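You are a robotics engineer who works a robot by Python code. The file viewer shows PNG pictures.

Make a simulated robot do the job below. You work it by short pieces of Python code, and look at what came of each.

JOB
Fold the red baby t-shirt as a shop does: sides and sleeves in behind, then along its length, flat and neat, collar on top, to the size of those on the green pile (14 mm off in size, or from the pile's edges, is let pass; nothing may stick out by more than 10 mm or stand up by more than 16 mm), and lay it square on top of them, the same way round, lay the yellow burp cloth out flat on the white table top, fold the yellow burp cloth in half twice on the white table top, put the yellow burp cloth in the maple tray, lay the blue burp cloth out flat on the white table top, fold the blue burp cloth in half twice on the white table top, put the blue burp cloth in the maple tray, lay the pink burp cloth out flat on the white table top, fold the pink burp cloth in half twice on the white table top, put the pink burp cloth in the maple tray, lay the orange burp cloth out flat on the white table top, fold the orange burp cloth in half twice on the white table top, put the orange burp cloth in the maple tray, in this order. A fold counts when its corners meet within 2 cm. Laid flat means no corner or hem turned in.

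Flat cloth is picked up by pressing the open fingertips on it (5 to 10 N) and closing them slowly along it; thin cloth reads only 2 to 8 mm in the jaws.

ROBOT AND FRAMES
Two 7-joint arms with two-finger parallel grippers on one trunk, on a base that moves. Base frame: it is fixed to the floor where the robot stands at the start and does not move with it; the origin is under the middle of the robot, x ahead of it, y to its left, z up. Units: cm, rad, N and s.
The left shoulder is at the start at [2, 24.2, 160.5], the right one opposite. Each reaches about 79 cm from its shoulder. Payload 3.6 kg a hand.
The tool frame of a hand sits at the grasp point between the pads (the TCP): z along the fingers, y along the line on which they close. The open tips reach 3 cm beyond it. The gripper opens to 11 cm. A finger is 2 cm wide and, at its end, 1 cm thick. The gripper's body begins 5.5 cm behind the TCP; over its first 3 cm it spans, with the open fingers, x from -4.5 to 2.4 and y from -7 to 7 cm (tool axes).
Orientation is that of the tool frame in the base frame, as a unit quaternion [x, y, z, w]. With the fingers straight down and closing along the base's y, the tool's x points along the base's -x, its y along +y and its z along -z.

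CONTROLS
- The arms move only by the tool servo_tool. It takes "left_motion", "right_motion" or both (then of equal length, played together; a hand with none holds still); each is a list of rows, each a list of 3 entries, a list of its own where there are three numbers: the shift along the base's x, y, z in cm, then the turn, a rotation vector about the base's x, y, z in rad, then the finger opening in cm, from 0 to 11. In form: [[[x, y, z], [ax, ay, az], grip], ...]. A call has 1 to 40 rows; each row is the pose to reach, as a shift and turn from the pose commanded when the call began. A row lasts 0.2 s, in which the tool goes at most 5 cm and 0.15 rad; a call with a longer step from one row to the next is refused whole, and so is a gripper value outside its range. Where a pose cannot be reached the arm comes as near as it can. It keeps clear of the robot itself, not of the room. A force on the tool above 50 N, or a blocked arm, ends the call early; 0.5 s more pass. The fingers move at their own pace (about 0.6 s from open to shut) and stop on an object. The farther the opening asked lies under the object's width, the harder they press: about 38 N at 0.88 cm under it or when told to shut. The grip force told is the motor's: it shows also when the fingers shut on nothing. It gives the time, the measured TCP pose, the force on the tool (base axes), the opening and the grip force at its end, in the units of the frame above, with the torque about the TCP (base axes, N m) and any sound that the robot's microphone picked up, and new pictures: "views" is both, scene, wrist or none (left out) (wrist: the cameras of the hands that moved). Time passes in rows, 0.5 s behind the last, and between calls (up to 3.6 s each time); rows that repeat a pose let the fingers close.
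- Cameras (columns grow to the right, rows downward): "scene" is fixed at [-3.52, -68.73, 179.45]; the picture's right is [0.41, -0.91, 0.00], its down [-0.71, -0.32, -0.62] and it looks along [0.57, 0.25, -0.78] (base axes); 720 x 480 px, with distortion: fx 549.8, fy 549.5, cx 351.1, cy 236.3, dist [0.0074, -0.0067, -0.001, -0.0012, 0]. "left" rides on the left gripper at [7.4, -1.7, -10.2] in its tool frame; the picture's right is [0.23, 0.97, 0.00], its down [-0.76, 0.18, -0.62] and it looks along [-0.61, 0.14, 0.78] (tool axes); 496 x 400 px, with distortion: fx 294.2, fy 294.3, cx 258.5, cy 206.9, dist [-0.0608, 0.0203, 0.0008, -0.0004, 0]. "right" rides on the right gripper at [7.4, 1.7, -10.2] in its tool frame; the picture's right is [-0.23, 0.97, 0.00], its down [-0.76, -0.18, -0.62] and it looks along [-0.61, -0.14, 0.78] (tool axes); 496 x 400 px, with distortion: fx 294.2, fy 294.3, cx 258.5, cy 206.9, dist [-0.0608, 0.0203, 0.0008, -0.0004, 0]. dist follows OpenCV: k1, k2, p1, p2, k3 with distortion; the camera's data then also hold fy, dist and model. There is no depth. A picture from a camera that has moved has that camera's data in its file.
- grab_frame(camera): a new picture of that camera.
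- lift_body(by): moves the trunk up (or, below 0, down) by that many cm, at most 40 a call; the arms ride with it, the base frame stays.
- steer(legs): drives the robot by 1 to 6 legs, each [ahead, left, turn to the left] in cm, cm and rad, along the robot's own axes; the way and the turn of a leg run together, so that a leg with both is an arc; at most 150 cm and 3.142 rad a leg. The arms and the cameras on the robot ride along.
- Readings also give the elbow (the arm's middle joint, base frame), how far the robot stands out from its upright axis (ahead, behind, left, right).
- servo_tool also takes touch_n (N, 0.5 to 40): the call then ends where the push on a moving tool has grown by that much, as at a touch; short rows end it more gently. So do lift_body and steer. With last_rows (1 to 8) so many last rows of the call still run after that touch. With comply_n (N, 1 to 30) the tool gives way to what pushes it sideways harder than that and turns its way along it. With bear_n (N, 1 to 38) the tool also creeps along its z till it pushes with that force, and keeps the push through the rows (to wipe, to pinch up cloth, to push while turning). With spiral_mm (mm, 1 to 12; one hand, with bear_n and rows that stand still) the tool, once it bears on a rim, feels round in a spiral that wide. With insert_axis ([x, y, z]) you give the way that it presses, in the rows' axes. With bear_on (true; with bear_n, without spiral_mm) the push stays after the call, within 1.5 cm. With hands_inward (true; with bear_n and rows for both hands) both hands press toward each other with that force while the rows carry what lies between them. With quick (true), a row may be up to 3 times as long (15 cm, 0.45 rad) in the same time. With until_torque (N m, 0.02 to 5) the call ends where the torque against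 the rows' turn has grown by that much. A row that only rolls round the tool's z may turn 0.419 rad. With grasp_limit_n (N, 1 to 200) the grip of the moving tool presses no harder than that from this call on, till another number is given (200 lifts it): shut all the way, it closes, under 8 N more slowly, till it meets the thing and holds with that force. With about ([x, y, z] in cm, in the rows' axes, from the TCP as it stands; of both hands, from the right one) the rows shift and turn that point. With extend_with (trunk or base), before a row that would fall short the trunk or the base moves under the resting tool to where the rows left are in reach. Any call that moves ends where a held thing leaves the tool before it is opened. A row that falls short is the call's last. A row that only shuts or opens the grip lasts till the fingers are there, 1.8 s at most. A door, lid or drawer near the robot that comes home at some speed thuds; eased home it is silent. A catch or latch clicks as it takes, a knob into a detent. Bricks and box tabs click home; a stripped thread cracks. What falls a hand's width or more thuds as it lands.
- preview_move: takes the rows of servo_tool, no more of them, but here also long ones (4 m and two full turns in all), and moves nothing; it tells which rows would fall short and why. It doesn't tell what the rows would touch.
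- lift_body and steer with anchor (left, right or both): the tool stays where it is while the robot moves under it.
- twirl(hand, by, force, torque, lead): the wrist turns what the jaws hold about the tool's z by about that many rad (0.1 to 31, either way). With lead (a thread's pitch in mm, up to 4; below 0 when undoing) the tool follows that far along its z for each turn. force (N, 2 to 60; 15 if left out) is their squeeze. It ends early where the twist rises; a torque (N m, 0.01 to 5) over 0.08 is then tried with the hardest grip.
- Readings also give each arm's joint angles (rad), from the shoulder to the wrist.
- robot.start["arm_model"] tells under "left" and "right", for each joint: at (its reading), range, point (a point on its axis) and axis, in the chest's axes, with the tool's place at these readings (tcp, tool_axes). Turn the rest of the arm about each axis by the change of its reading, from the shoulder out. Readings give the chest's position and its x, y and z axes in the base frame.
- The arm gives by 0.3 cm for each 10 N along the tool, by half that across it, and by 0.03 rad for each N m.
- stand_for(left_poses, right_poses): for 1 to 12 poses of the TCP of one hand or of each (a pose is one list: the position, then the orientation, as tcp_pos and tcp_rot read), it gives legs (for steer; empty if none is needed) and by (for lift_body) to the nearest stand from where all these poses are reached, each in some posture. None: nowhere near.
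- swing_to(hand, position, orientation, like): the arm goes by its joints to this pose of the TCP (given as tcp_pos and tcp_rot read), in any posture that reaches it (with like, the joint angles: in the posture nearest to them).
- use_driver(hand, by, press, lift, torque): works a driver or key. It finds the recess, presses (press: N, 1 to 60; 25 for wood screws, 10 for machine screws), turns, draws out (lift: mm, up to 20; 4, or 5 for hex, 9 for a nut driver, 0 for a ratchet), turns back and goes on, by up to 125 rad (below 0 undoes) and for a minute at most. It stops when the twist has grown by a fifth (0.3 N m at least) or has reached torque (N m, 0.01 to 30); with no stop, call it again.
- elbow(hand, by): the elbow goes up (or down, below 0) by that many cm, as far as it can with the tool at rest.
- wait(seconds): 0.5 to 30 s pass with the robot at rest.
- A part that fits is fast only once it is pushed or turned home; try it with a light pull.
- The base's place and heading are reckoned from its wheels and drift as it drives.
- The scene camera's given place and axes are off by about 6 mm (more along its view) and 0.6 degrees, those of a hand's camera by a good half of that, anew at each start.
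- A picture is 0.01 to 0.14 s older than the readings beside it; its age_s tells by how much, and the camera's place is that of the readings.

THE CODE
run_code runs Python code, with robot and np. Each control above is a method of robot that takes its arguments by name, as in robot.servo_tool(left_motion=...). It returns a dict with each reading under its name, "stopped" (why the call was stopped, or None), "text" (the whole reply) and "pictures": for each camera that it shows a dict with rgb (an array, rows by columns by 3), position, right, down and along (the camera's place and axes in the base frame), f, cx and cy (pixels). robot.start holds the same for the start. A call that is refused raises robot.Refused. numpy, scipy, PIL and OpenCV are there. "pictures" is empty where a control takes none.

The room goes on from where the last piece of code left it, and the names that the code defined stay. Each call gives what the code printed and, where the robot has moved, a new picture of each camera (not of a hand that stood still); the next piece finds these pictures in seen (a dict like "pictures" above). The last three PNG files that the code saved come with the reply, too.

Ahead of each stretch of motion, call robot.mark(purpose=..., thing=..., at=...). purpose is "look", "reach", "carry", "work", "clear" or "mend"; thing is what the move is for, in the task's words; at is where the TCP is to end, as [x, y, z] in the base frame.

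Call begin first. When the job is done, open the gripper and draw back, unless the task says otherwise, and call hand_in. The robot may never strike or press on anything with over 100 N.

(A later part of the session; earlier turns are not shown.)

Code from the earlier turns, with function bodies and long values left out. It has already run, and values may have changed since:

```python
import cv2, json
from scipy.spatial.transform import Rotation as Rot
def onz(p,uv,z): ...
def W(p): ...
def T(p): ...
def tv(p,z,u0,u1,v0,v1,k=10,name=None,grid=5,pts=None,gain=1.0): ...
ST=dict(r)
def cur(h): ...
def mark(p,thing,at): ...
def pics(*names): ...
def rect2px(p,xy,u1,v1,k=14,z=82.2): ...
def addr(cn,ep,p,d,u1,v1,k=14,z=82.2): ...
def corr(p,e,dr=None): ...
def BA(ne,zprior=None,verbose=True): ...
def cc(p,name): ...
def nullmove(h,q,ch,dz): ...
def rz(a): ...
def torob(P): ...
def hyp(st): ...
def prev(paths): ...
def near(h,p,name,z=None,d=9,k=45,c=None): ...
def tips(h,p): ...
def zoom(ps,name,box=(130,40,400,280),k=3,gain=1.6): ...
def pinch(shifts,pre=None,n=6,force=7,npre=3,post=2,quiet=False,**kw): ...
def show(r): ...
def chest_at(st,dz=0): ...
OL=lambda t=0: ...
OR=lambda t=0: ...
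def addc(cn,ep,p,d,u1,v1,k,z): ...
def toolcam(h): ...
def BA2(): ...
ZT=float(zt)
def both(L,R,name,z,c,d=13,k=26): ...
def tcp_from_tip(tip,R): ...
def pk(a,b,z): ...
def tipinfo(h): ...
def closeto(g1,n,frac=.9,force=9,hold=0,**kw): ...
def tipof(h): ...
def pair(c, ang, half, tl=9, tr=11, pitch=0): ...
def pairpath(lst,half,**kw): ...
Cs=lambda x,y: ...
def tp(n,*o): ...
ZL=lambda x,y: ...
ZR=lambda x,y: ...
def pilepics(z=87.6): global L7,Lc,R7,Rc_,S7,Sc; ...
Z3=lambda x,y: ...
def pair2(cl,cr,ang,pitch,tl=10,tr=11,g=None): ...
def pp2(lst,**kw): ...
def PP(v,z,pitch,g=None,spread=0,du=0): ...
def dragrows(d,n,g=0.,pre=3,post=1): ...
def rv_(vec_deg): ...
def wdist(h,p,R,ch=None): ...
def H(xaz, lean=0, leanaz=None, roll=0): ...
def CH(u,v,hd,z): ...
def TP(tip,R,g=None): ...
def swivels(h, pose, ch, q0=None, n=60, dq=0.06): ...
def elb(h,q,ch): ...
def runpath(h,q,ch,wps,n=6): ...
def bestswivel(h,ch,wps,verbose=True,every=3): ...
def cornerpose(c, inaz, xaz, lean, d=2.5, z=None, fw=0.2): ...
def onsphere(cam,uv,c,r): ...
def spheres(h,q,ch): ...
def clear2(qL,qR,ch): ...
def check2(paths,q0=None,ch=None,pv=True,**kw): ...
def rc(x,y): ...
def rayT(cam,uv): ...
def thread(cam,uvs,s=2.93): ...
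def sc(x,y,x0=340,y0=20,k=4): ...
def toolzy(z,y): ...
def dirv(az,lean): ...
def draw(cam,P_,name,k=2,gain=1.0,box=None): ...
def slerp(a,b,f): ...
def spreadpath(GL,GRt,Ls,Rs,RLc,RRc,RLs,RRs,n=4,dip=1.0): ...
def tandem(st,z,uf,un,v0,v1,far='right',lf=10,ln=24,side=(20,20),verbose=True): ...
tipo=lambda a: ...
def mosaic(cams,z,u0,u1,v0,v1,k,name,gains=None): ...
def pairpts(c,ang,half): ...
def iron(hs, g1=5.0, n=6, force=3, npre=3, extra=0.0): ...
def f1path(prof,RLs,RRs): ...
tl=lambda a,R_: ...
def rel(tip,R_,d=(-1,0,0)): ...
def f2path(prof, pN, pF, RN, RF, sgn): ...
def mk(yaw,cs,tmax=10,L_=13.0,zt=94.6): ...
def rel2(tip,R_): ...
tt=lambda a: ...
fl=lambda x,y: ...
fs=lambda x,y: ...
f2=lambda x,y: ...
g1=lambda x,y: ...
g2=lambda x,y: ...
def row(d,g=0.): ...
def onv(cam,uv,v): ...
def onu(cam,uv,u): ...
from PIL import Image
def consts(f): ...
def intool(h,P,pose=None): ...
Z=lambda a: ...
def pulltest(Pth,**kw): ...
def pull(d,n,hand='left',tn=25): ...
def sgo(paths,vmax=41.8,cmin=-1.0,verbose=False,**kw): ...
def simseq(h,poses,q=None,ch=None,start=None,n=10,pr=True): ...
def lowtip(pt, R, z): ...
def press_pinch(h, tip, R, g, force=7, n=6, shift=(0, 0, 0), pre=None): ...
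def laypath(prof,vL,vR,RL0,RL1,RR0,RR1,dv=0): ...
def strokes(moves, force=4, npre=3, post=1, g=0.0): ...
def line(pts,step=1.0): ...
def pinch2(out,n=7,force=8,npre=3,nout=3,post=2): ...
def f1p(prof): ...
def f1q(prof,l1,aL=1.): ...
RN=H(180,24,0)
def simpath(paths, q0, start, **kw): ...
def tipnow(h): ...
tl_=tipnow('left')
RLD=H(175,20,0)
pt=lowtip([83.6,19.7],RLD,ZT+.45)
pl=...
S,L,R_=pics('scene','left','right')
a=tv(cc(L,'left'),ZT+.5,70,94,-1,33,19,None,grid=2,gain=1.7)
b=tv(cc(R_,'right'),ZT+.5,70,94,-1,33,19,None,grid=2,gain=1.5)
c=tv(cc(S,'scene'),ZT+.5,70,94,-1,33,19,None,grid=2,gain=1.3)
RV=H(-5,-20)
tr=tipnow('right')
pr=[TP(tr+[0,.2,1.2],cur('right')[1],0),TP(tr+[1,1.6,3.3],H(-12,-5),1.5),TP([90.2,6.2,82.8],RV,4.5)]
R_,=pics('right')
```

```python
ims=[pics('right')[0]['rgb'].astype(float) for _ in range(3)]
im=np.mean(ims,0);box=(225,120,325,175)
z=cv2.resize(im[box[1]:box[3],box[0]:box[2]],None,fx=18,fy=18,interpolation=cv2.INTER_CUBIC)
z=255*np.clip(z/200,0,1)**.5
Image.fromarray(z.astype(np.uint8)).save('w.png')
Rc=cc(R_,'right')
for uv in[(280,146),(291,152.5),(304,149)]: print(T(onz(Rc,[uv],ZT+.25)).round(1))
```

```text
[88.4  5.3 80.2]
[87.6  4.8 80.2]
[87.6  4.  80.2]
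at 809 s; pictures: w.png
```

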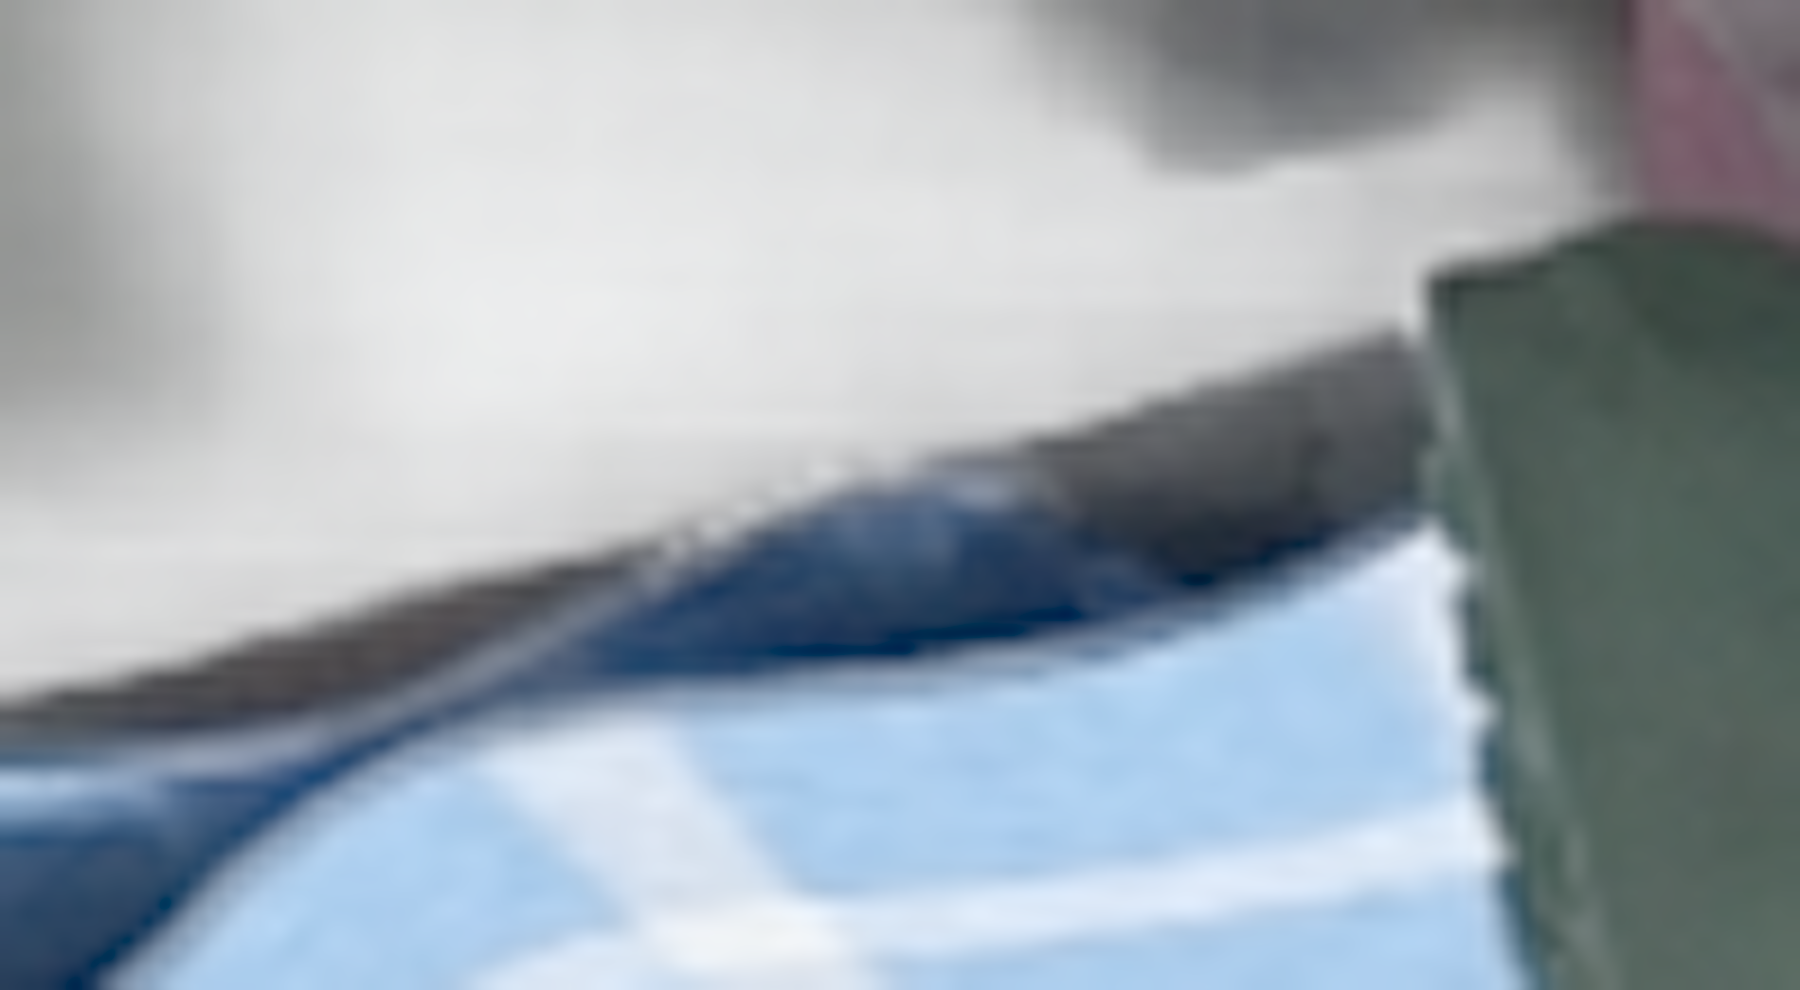

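```python
def campose(pc,h,tcp,R):
    # the same corrected hand camera, moved to another tool pose (table frame)
    p0=np.array(ST[h+'_tcp_pos']);R0=Rot.from_quat(ST[h+'_tcp_rot']);D=R*R0.inv();q=dict(pc)
    q['position']=W(np.array(tcp,float))+D.apply(np.array(pc['position'])-p0)
    for k in('right','down','along'): q[k]=D.apply(np.array(pc[k]))
    return q
Ro=campose(Rc,'right',[85.4,3.07,83.35],rv_([.5,-.5,0])*H(-15,0))
print(T(Rc['position']),T(Ro['position']))
tp('stripe on arch, hem end',(Ro,(119,190)),(Rc,(221,182.5)))
tp('next stripe right, hem end',(Ro,(170,161)),(Rc,(257,161.5)))
tp('stripe left, hem end',(Ro,(91,193)),(Rc,(176,180)))
tp('inner crease end',(Ro,(198,134)),(Rc,(281,146)))
tv(Rc,ZT+.2,80,92,-1,17,70,'m1.png',grid=1,gain=1.8);
```

```text
[101.21   3.66  92.21] [91.79 -0.37 93.13]
stripe on arch, hem end [87.97  9.42 81.53] [0.2, 0.2]
next stripe right, hem end [87.56  7.09 80.19] [0.08, 0.08]
stripe left, hem end [88.   12.45 80.19] [0.03, 0.03]
inner crease end [87.9   5.32 79.69] [0.03, 0.03]
at 809 s; pictures: m1.png
```

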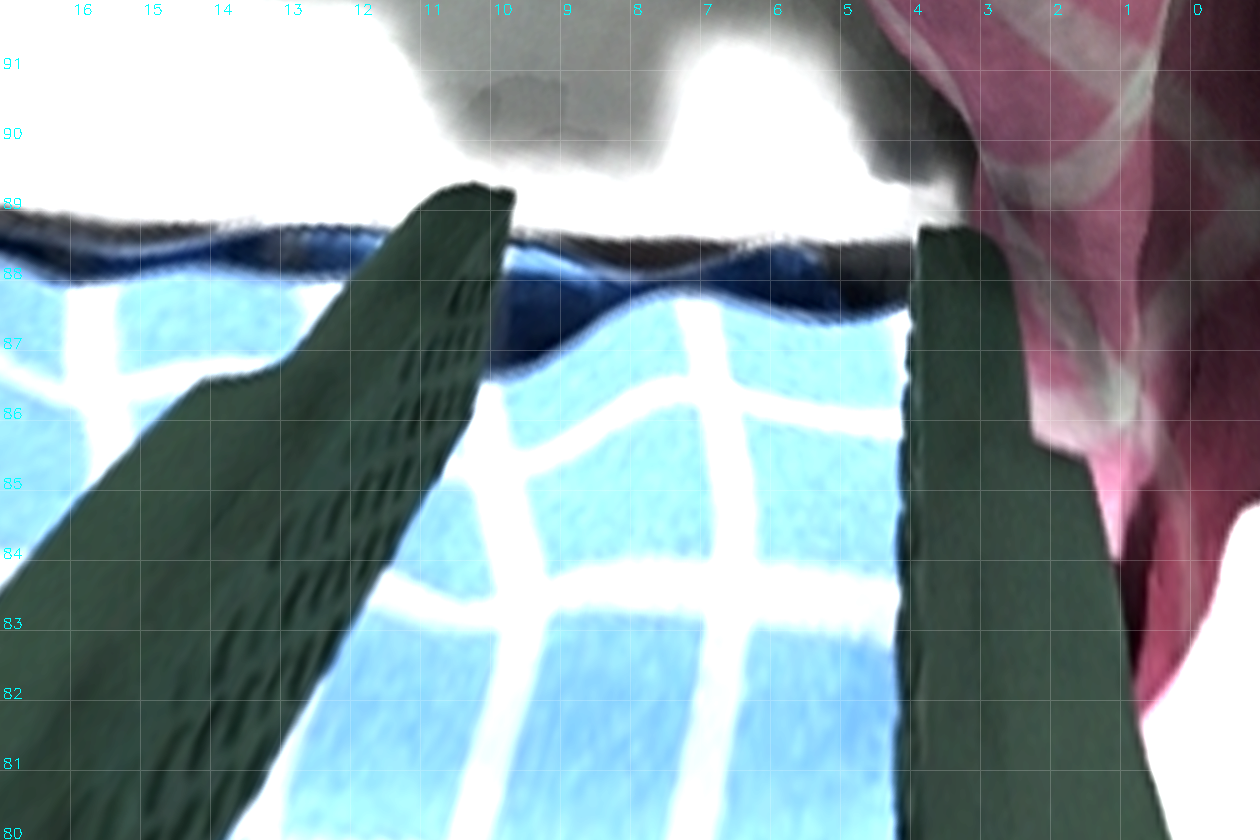

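```python
RE=H(-3,-8);RE0=H(-3,-1)
mark('mend','blue burp cloth',[86.9,10,83.2])
pr=[TP([90.6,8.5,82.3],H(-4,-14),1.5),TP([90.1,10.1,ZT+.9],RE,0),TP([89.6,10.1,ZT+.5],RE,0),TP([88.2,10.1,ZT+.5],RE,0),TP([86.6,10.0,ZT+.45],RE,0),TP([86.7,10.0,ZT+.3],RE0,0)]
sgo({'right':pr},step=[2,1.5,.8,.6,.6,.5])
S,R_=pics('scene','right');zoom([R_],'w.png',box=(100,60,440,290),k=5,gain=1.8);print(tipnow('right'))
```

```text
t=812.0 stopped: None
  > stops so far: 3, the hardest at 51 N
  left [83.57 27.86 83.37] z [ 0.35 -0.   -0.94] F [-0.07 -1.42  4.6 ] op 0.0 29.4 elb [48.97 32.49 95.58] q [ 0.19  0.25 -0.28  1.85  0.81 -1.84  0.67]
  right [86.74  9.89 83.13] z [-0.02  0.   -1.  ] F [-0.5  0.5  2.7] op 0.0 29.1 elb [ 79.76 -16.15 112.32] q [ 1.24  0.01 -1.74  1.16  1.68 -1.49 -1.26]
[86.7   9.9  80.13]
at 812 s; pictures: scene, right, w.png
```

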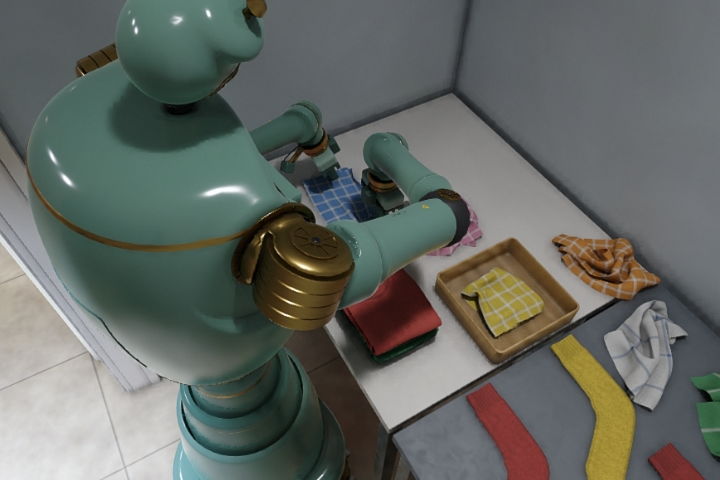

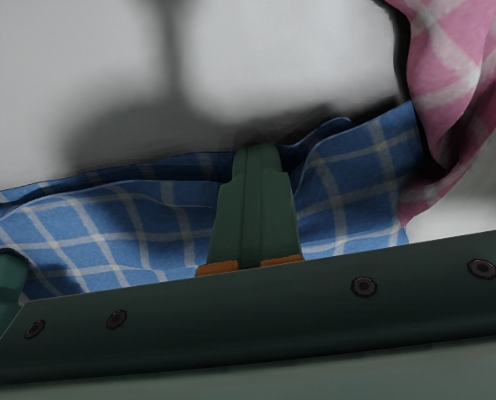

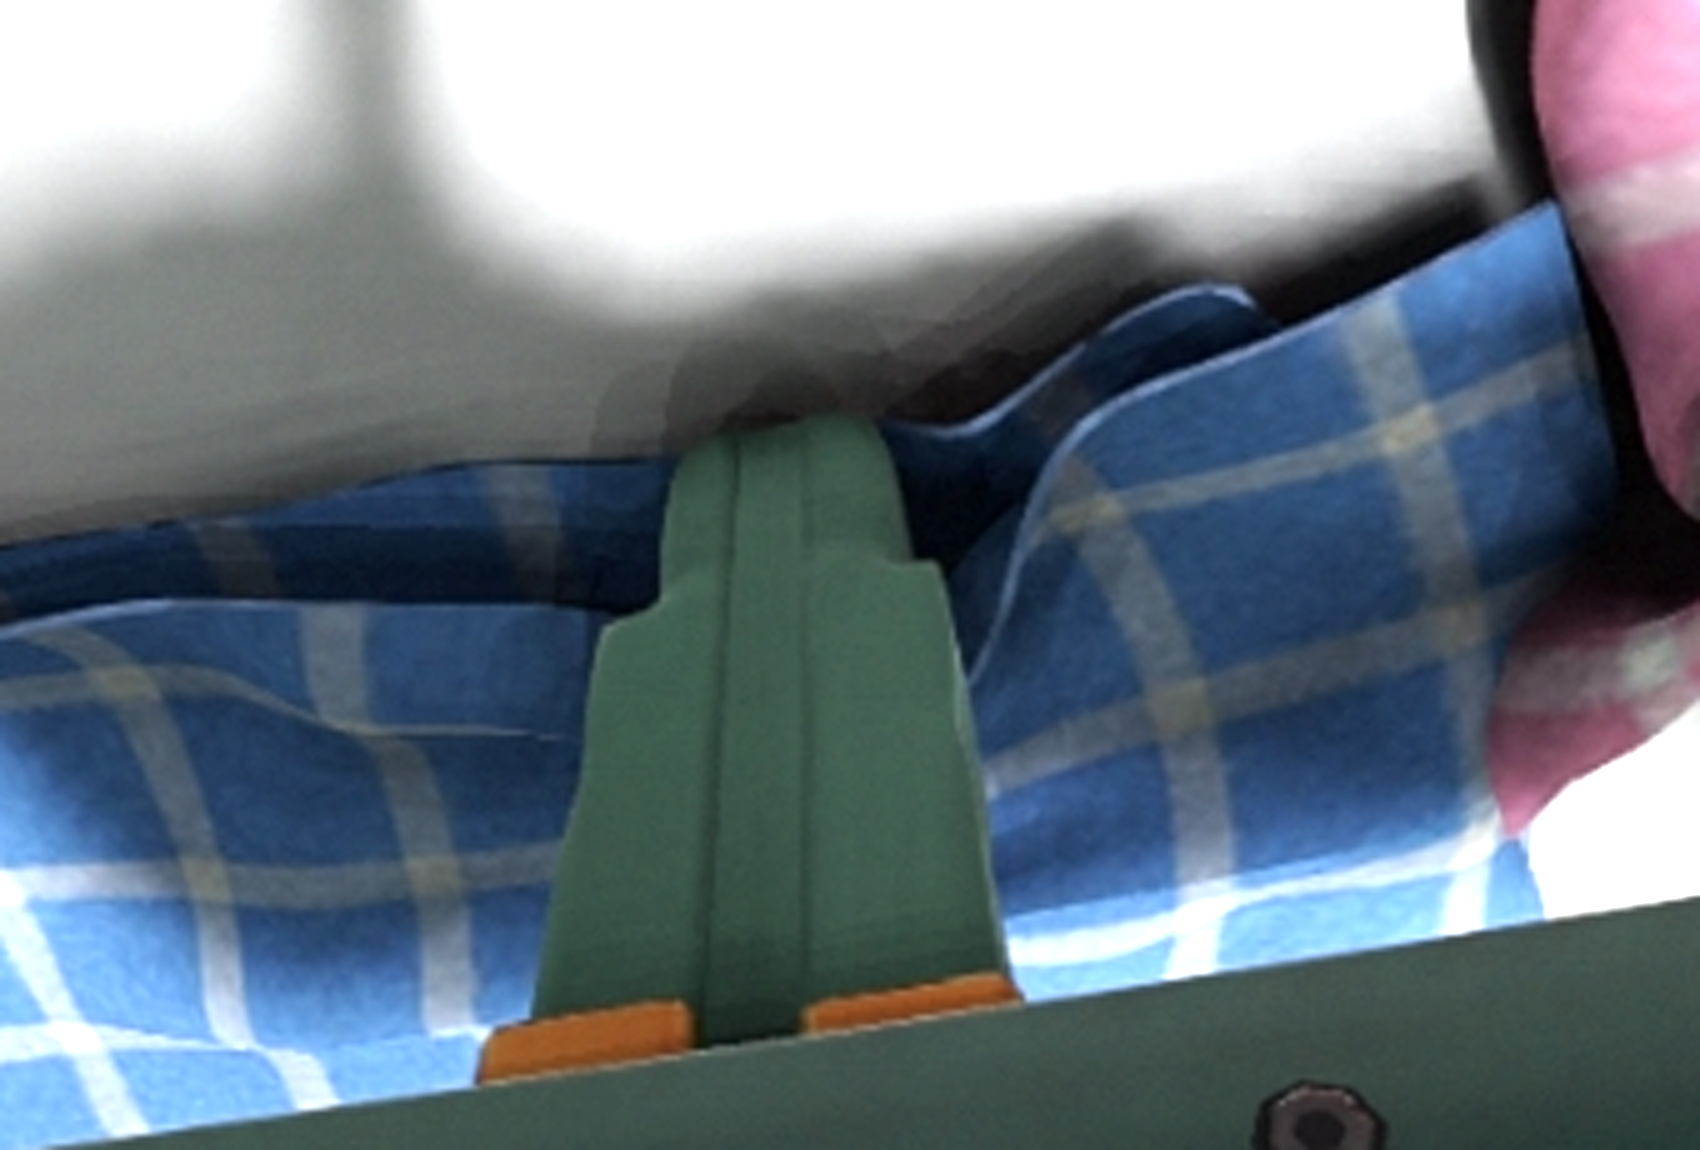

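```python
mark('mend','blue burp cloth',[86.8,5.6,83.1])
strokes({'right':line([[0,-4.3]],.6)},force=2.2,npre=1,post=1)
R_,=pics('right');zoom([R_],'w.png',box=(100,60,440,290),k=5,gain=1.9);print(tipnow('right'))
```

```text
t=814.1 stopped: None
  > stops so far: 3, the hardest at 51 N
  left [83.57 27.84 83.37] z [ 0.35 -0.   -0.94] F [-0.37 -1.02  6.2 ] op 0.0 29.3 elb [48.94 32.15 95.38] q [ 0.19  0.25 -0.28  1.85  0.81 -1.84  0.67]
  right [86.73  5.75 83.14] z [-0.01  0.   -1.  ] F [-0.23  1.82  3.3 ] op 0.0 28.4 elb [ 80.64 -20.78 112.35] q [ 1.24  0.16 -1.75  1.33  1.65 -1.48 -1.23]
[86.69  5.77 80.14]
at 814 s; pictures: scene, right, w.png
```

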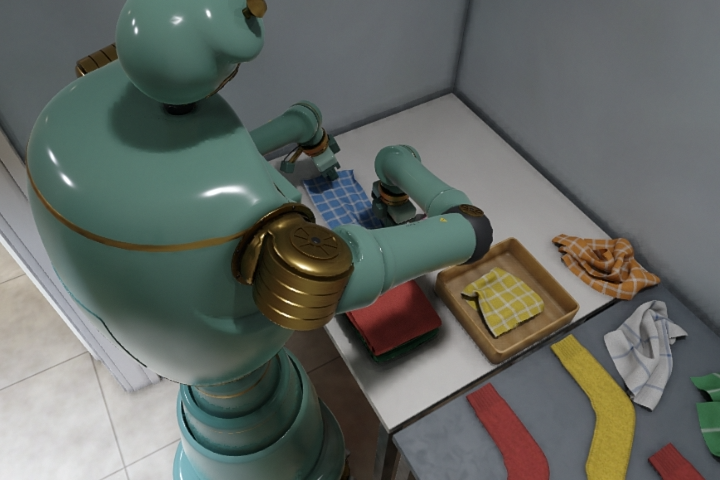

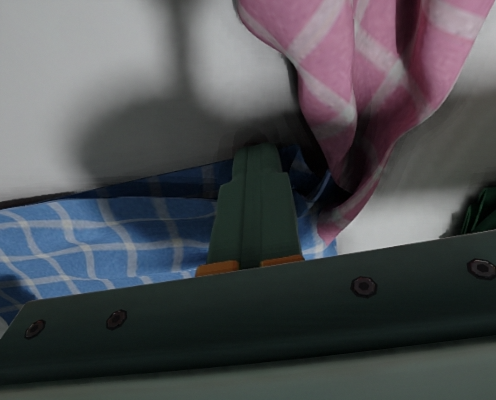

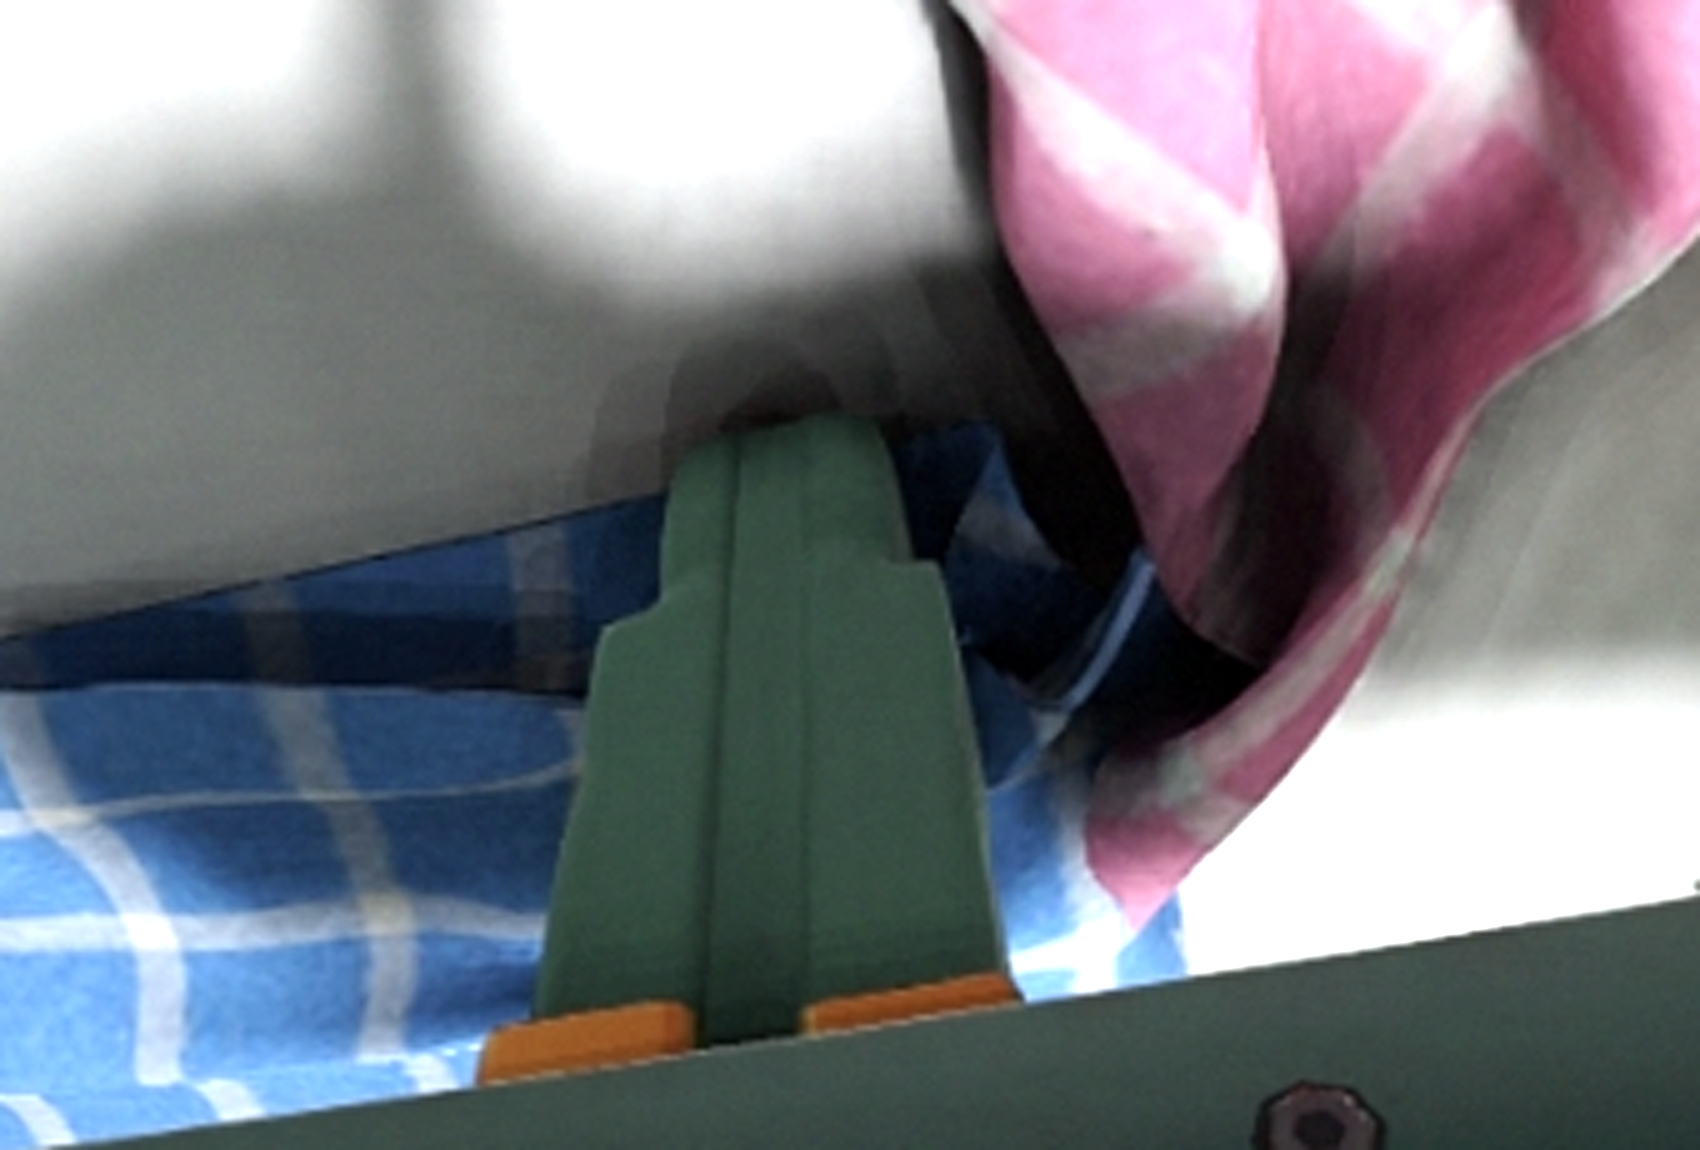

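```python
mark('mend','blue burp cloth',[86.7,2.4,83.1])
strokes({'right':line([[0,-3.3]],.45)},force=2.4,npre=0,post=1)
R_,=pics('right');zoom([R_],'w.png',box=(100,60,440,290),k=5,gain=2.1);print(tipnow('right'))
```

```text
t=816.3 stopped: None
  > stops so far: 3, the hardest at 51 N
  left [83.58 27.84 83.37] z [ 0.35 -0.   -0.94] F [-0.17 -1.62  4.3 ] op 0.0 29.1 elb [48.87 32.03 95.67] q [ 0.19  0.25 -0.28  1.85  0.81 -1.84  0.67]
  right [86.68  2.43 83.17] z [-0.02  0.   -1.  ] F [-0.67  0.74  1.3 ] op 0.0 28.9 elb [ 80.44 -24.08 112.64] q [ 1.25  0.26 -1.76  1.44  1.63 -1.47 -1.23]
[86.63  2.44 80.17]
at 816 s; pictures: scene, right, w.png
```

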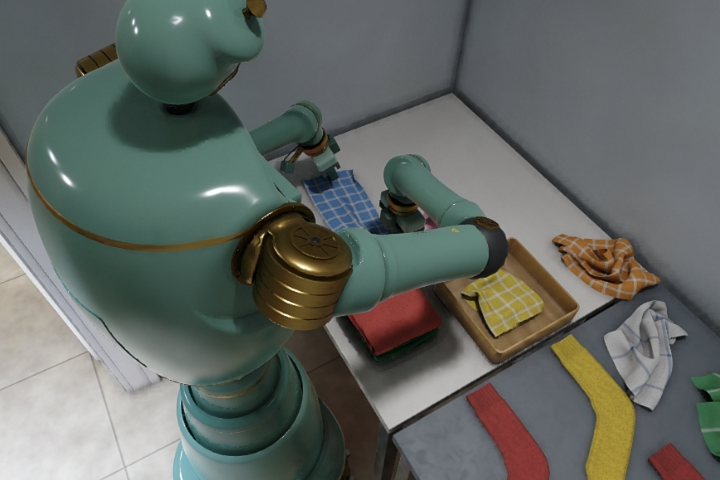

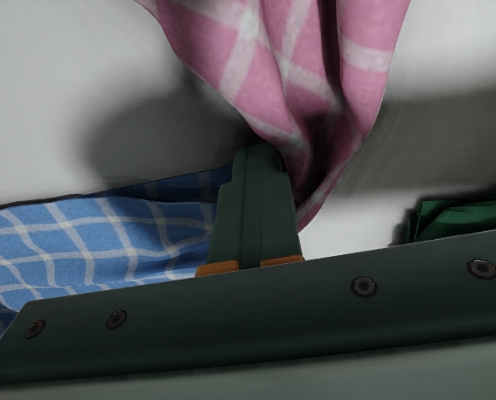

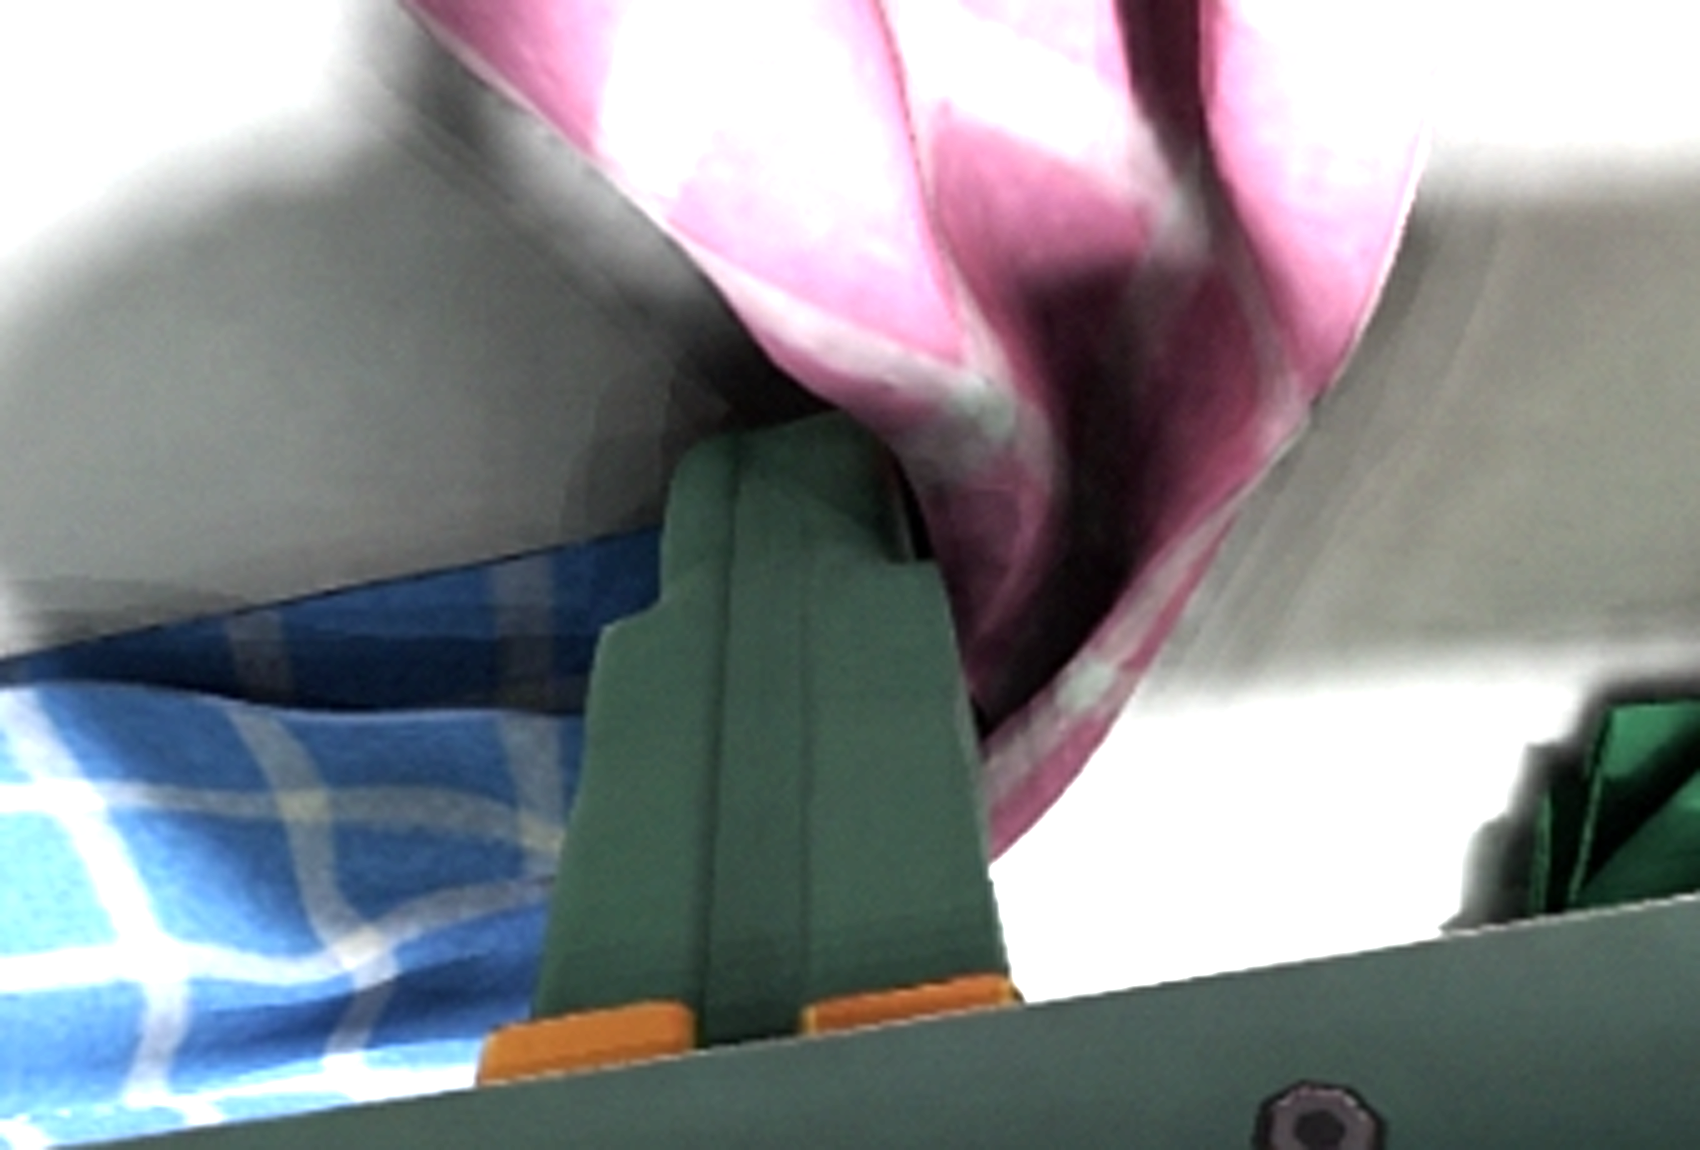

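```python
strokes({'right':line([[.7,-.6]],.3)},force=4.5,npre=2,post=2)
tr=tipnow('right');print(tr)
mark('clear','blue burp cloth',[88.5,6.5,86.5])
sgo({'right':[TP(tr+[.2,0,1.0],RE0,0),TP(tr+[.8,1.2,3],H(-3,-3),.8),TP([88.6,6.8,83.6],H(-3,-4),3.6)]},step=2)
R_,=pics('right');zoom([R_],'w.png',box=(100,40,440,270),k=5,gain=2.1)
```

```text
t=818.2 stopped: None
  > stops so far: 3, the hardest at 51 N
  left [83.57 27.84 83.37] z [ 0.35 -0.01 -0.94] F [-0.82 -2.09  4.7 ] op 0.0 29.5 elb [48.87 32.03 95.67] q [ 0.19  0.25 -0.28  1.85  0.81 -1.84  0.67]
  right [87.23  1.92 83.11] z [-0.02  0.   -1.  ] F [0.03 3.5  3.5 ] op 0.0 28.9 elb [ 80.64 -24.23 112.4 ] q [ 1.25  0.27 -1.75  1.42  1.64 -1.47 -1.26]
[87.17  1.94 80.11]
t=819.8 stopped: None
  > stops so far: 3, the hardest at 51 N
  left [83.57 27.86 83.37] z [ 0.35 -0.   -0.94] F [-0.15 -1.48  5.9 ] op 0.0 29.5 elb [48.87 32.03 95.67] q [ 0.19  0.25 -0.28  1.85  0.81 -1.84  0.67]
  right [89.04  6.41 86.5 ] z [-0.06  0.   -1.  ] F [ 0.04  0.28 -0.1 ] op 3.59 0.0 elb [ 81.42 -19.5  114.31] q [ 1.3   0.13 -1.7   1.24  1.8  -1.57 -1.31]
at 820 s; pictures: scene, right, w.png
```

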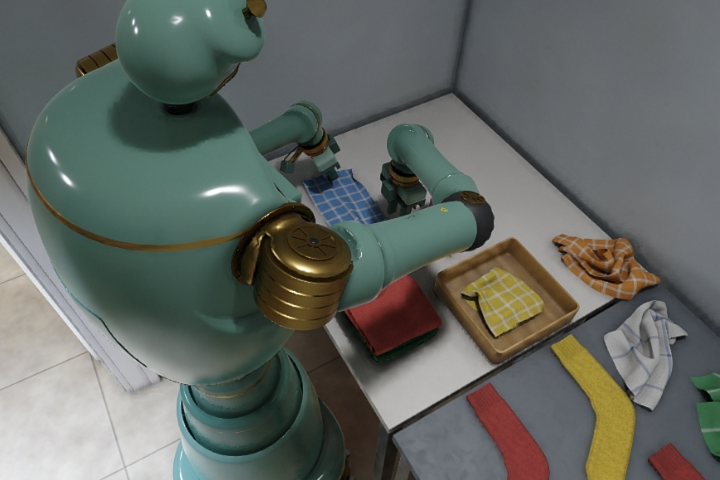

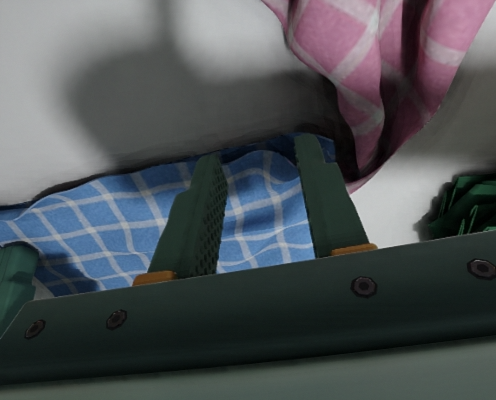

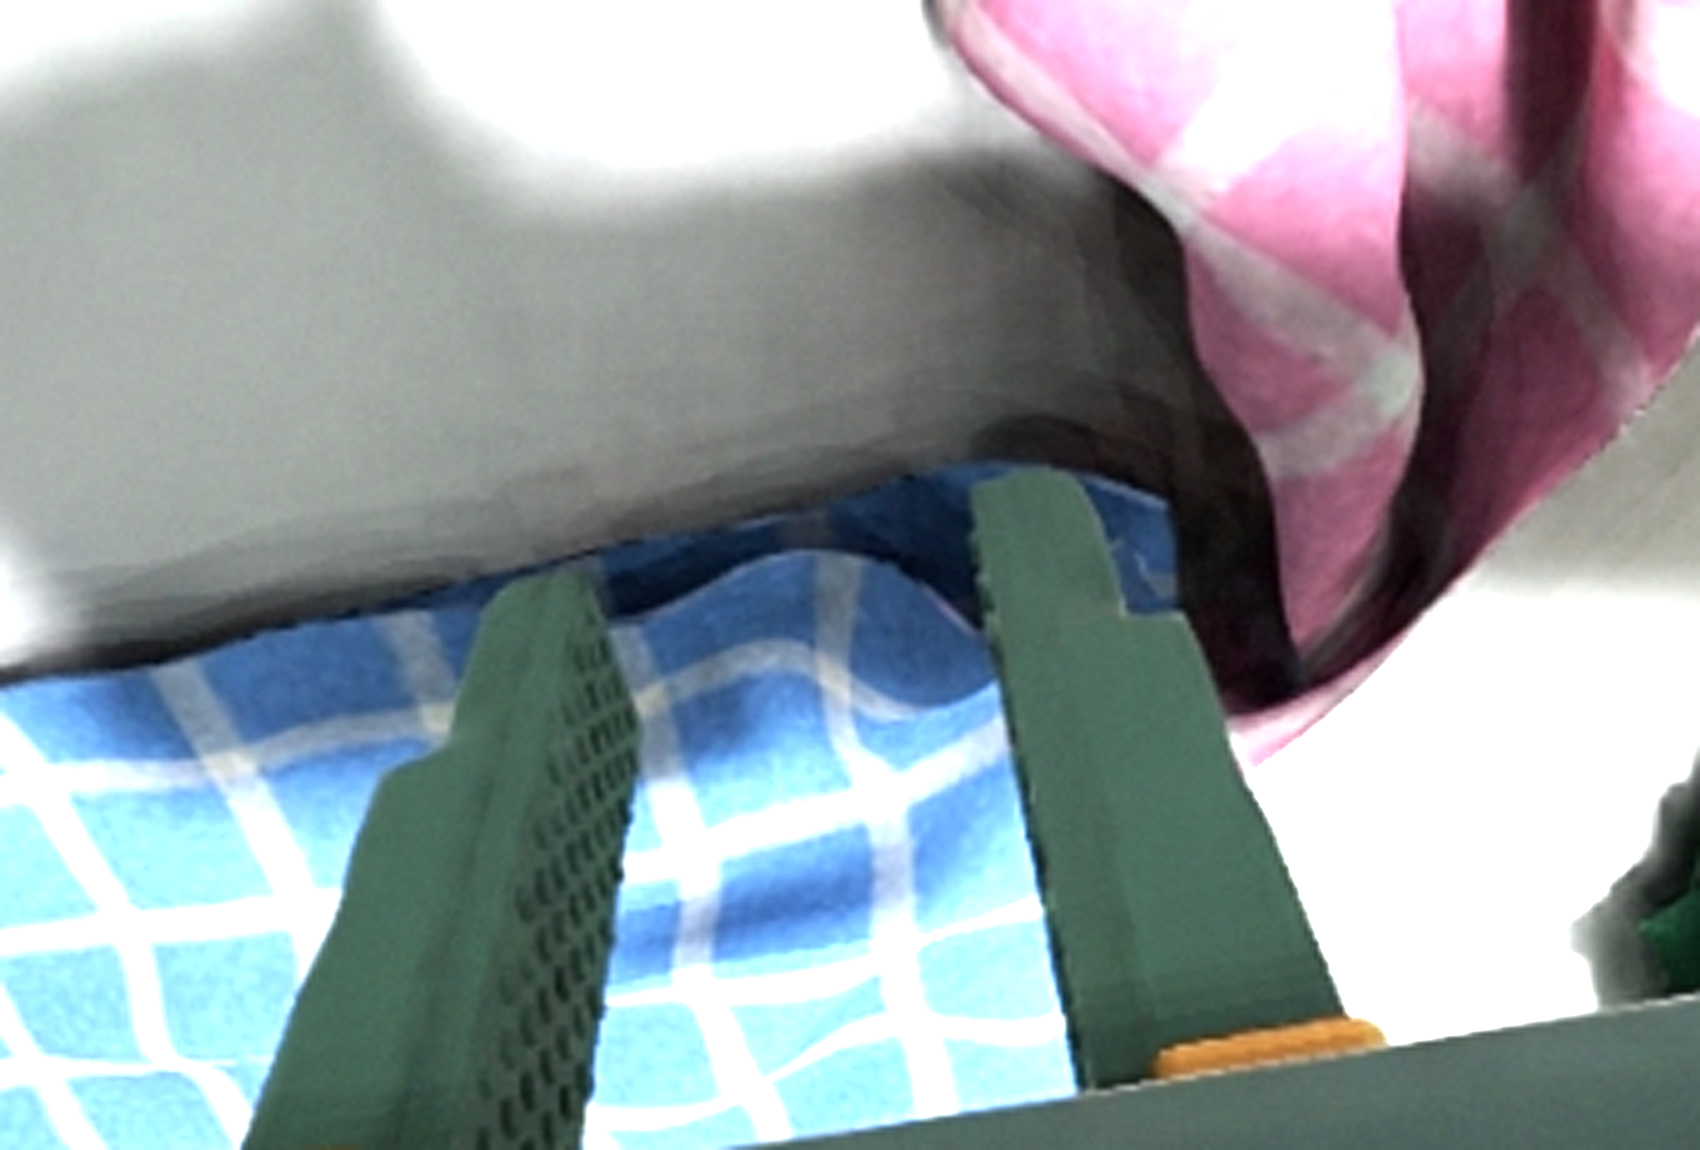

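```python
Rp=cc(R_,'right')
mark('reach','blue burp cloth',[88,10,86.5])
sgo({'right':[TP([88.3,10,83.6],H(-2,0),3.6)]},step=2)
S,R_=pics('scene','right');zoom([R_],'w.png',box=(240,80,440,250),k=8,gain=2.1)
Rc=cc(R_,'right');tv(Rc,ZT+.4,76,92,-2,22,55,'m1.png',grid=1,gain=1.8);
```

```text
t=821.0 stopped: None
  > stops so far: 3, the hardest at 51 N
  left [83.57 27.86 83.37] z [ 0.35 -0.   -0.94] F [-0.54 -0.28  5.7 ] op 0.0 30.0 elb [48.87 32.03 95.67] q [ 0.19  0.25 -0.28  1.85  0.81 -1.84  0.67]
  right [88.27 10.22 86.44] z [-0. -0. -1.] F [ 0.22  0.54 -0.9 ] op 3.59 0.2 elb [ 80.56 -16.38 113.95] q [ 1.29  0.02 -1.71  1.18  1.74 -1.55 -1.26]
at 821 s; pictures: scene, right, w.png, m1.png
```

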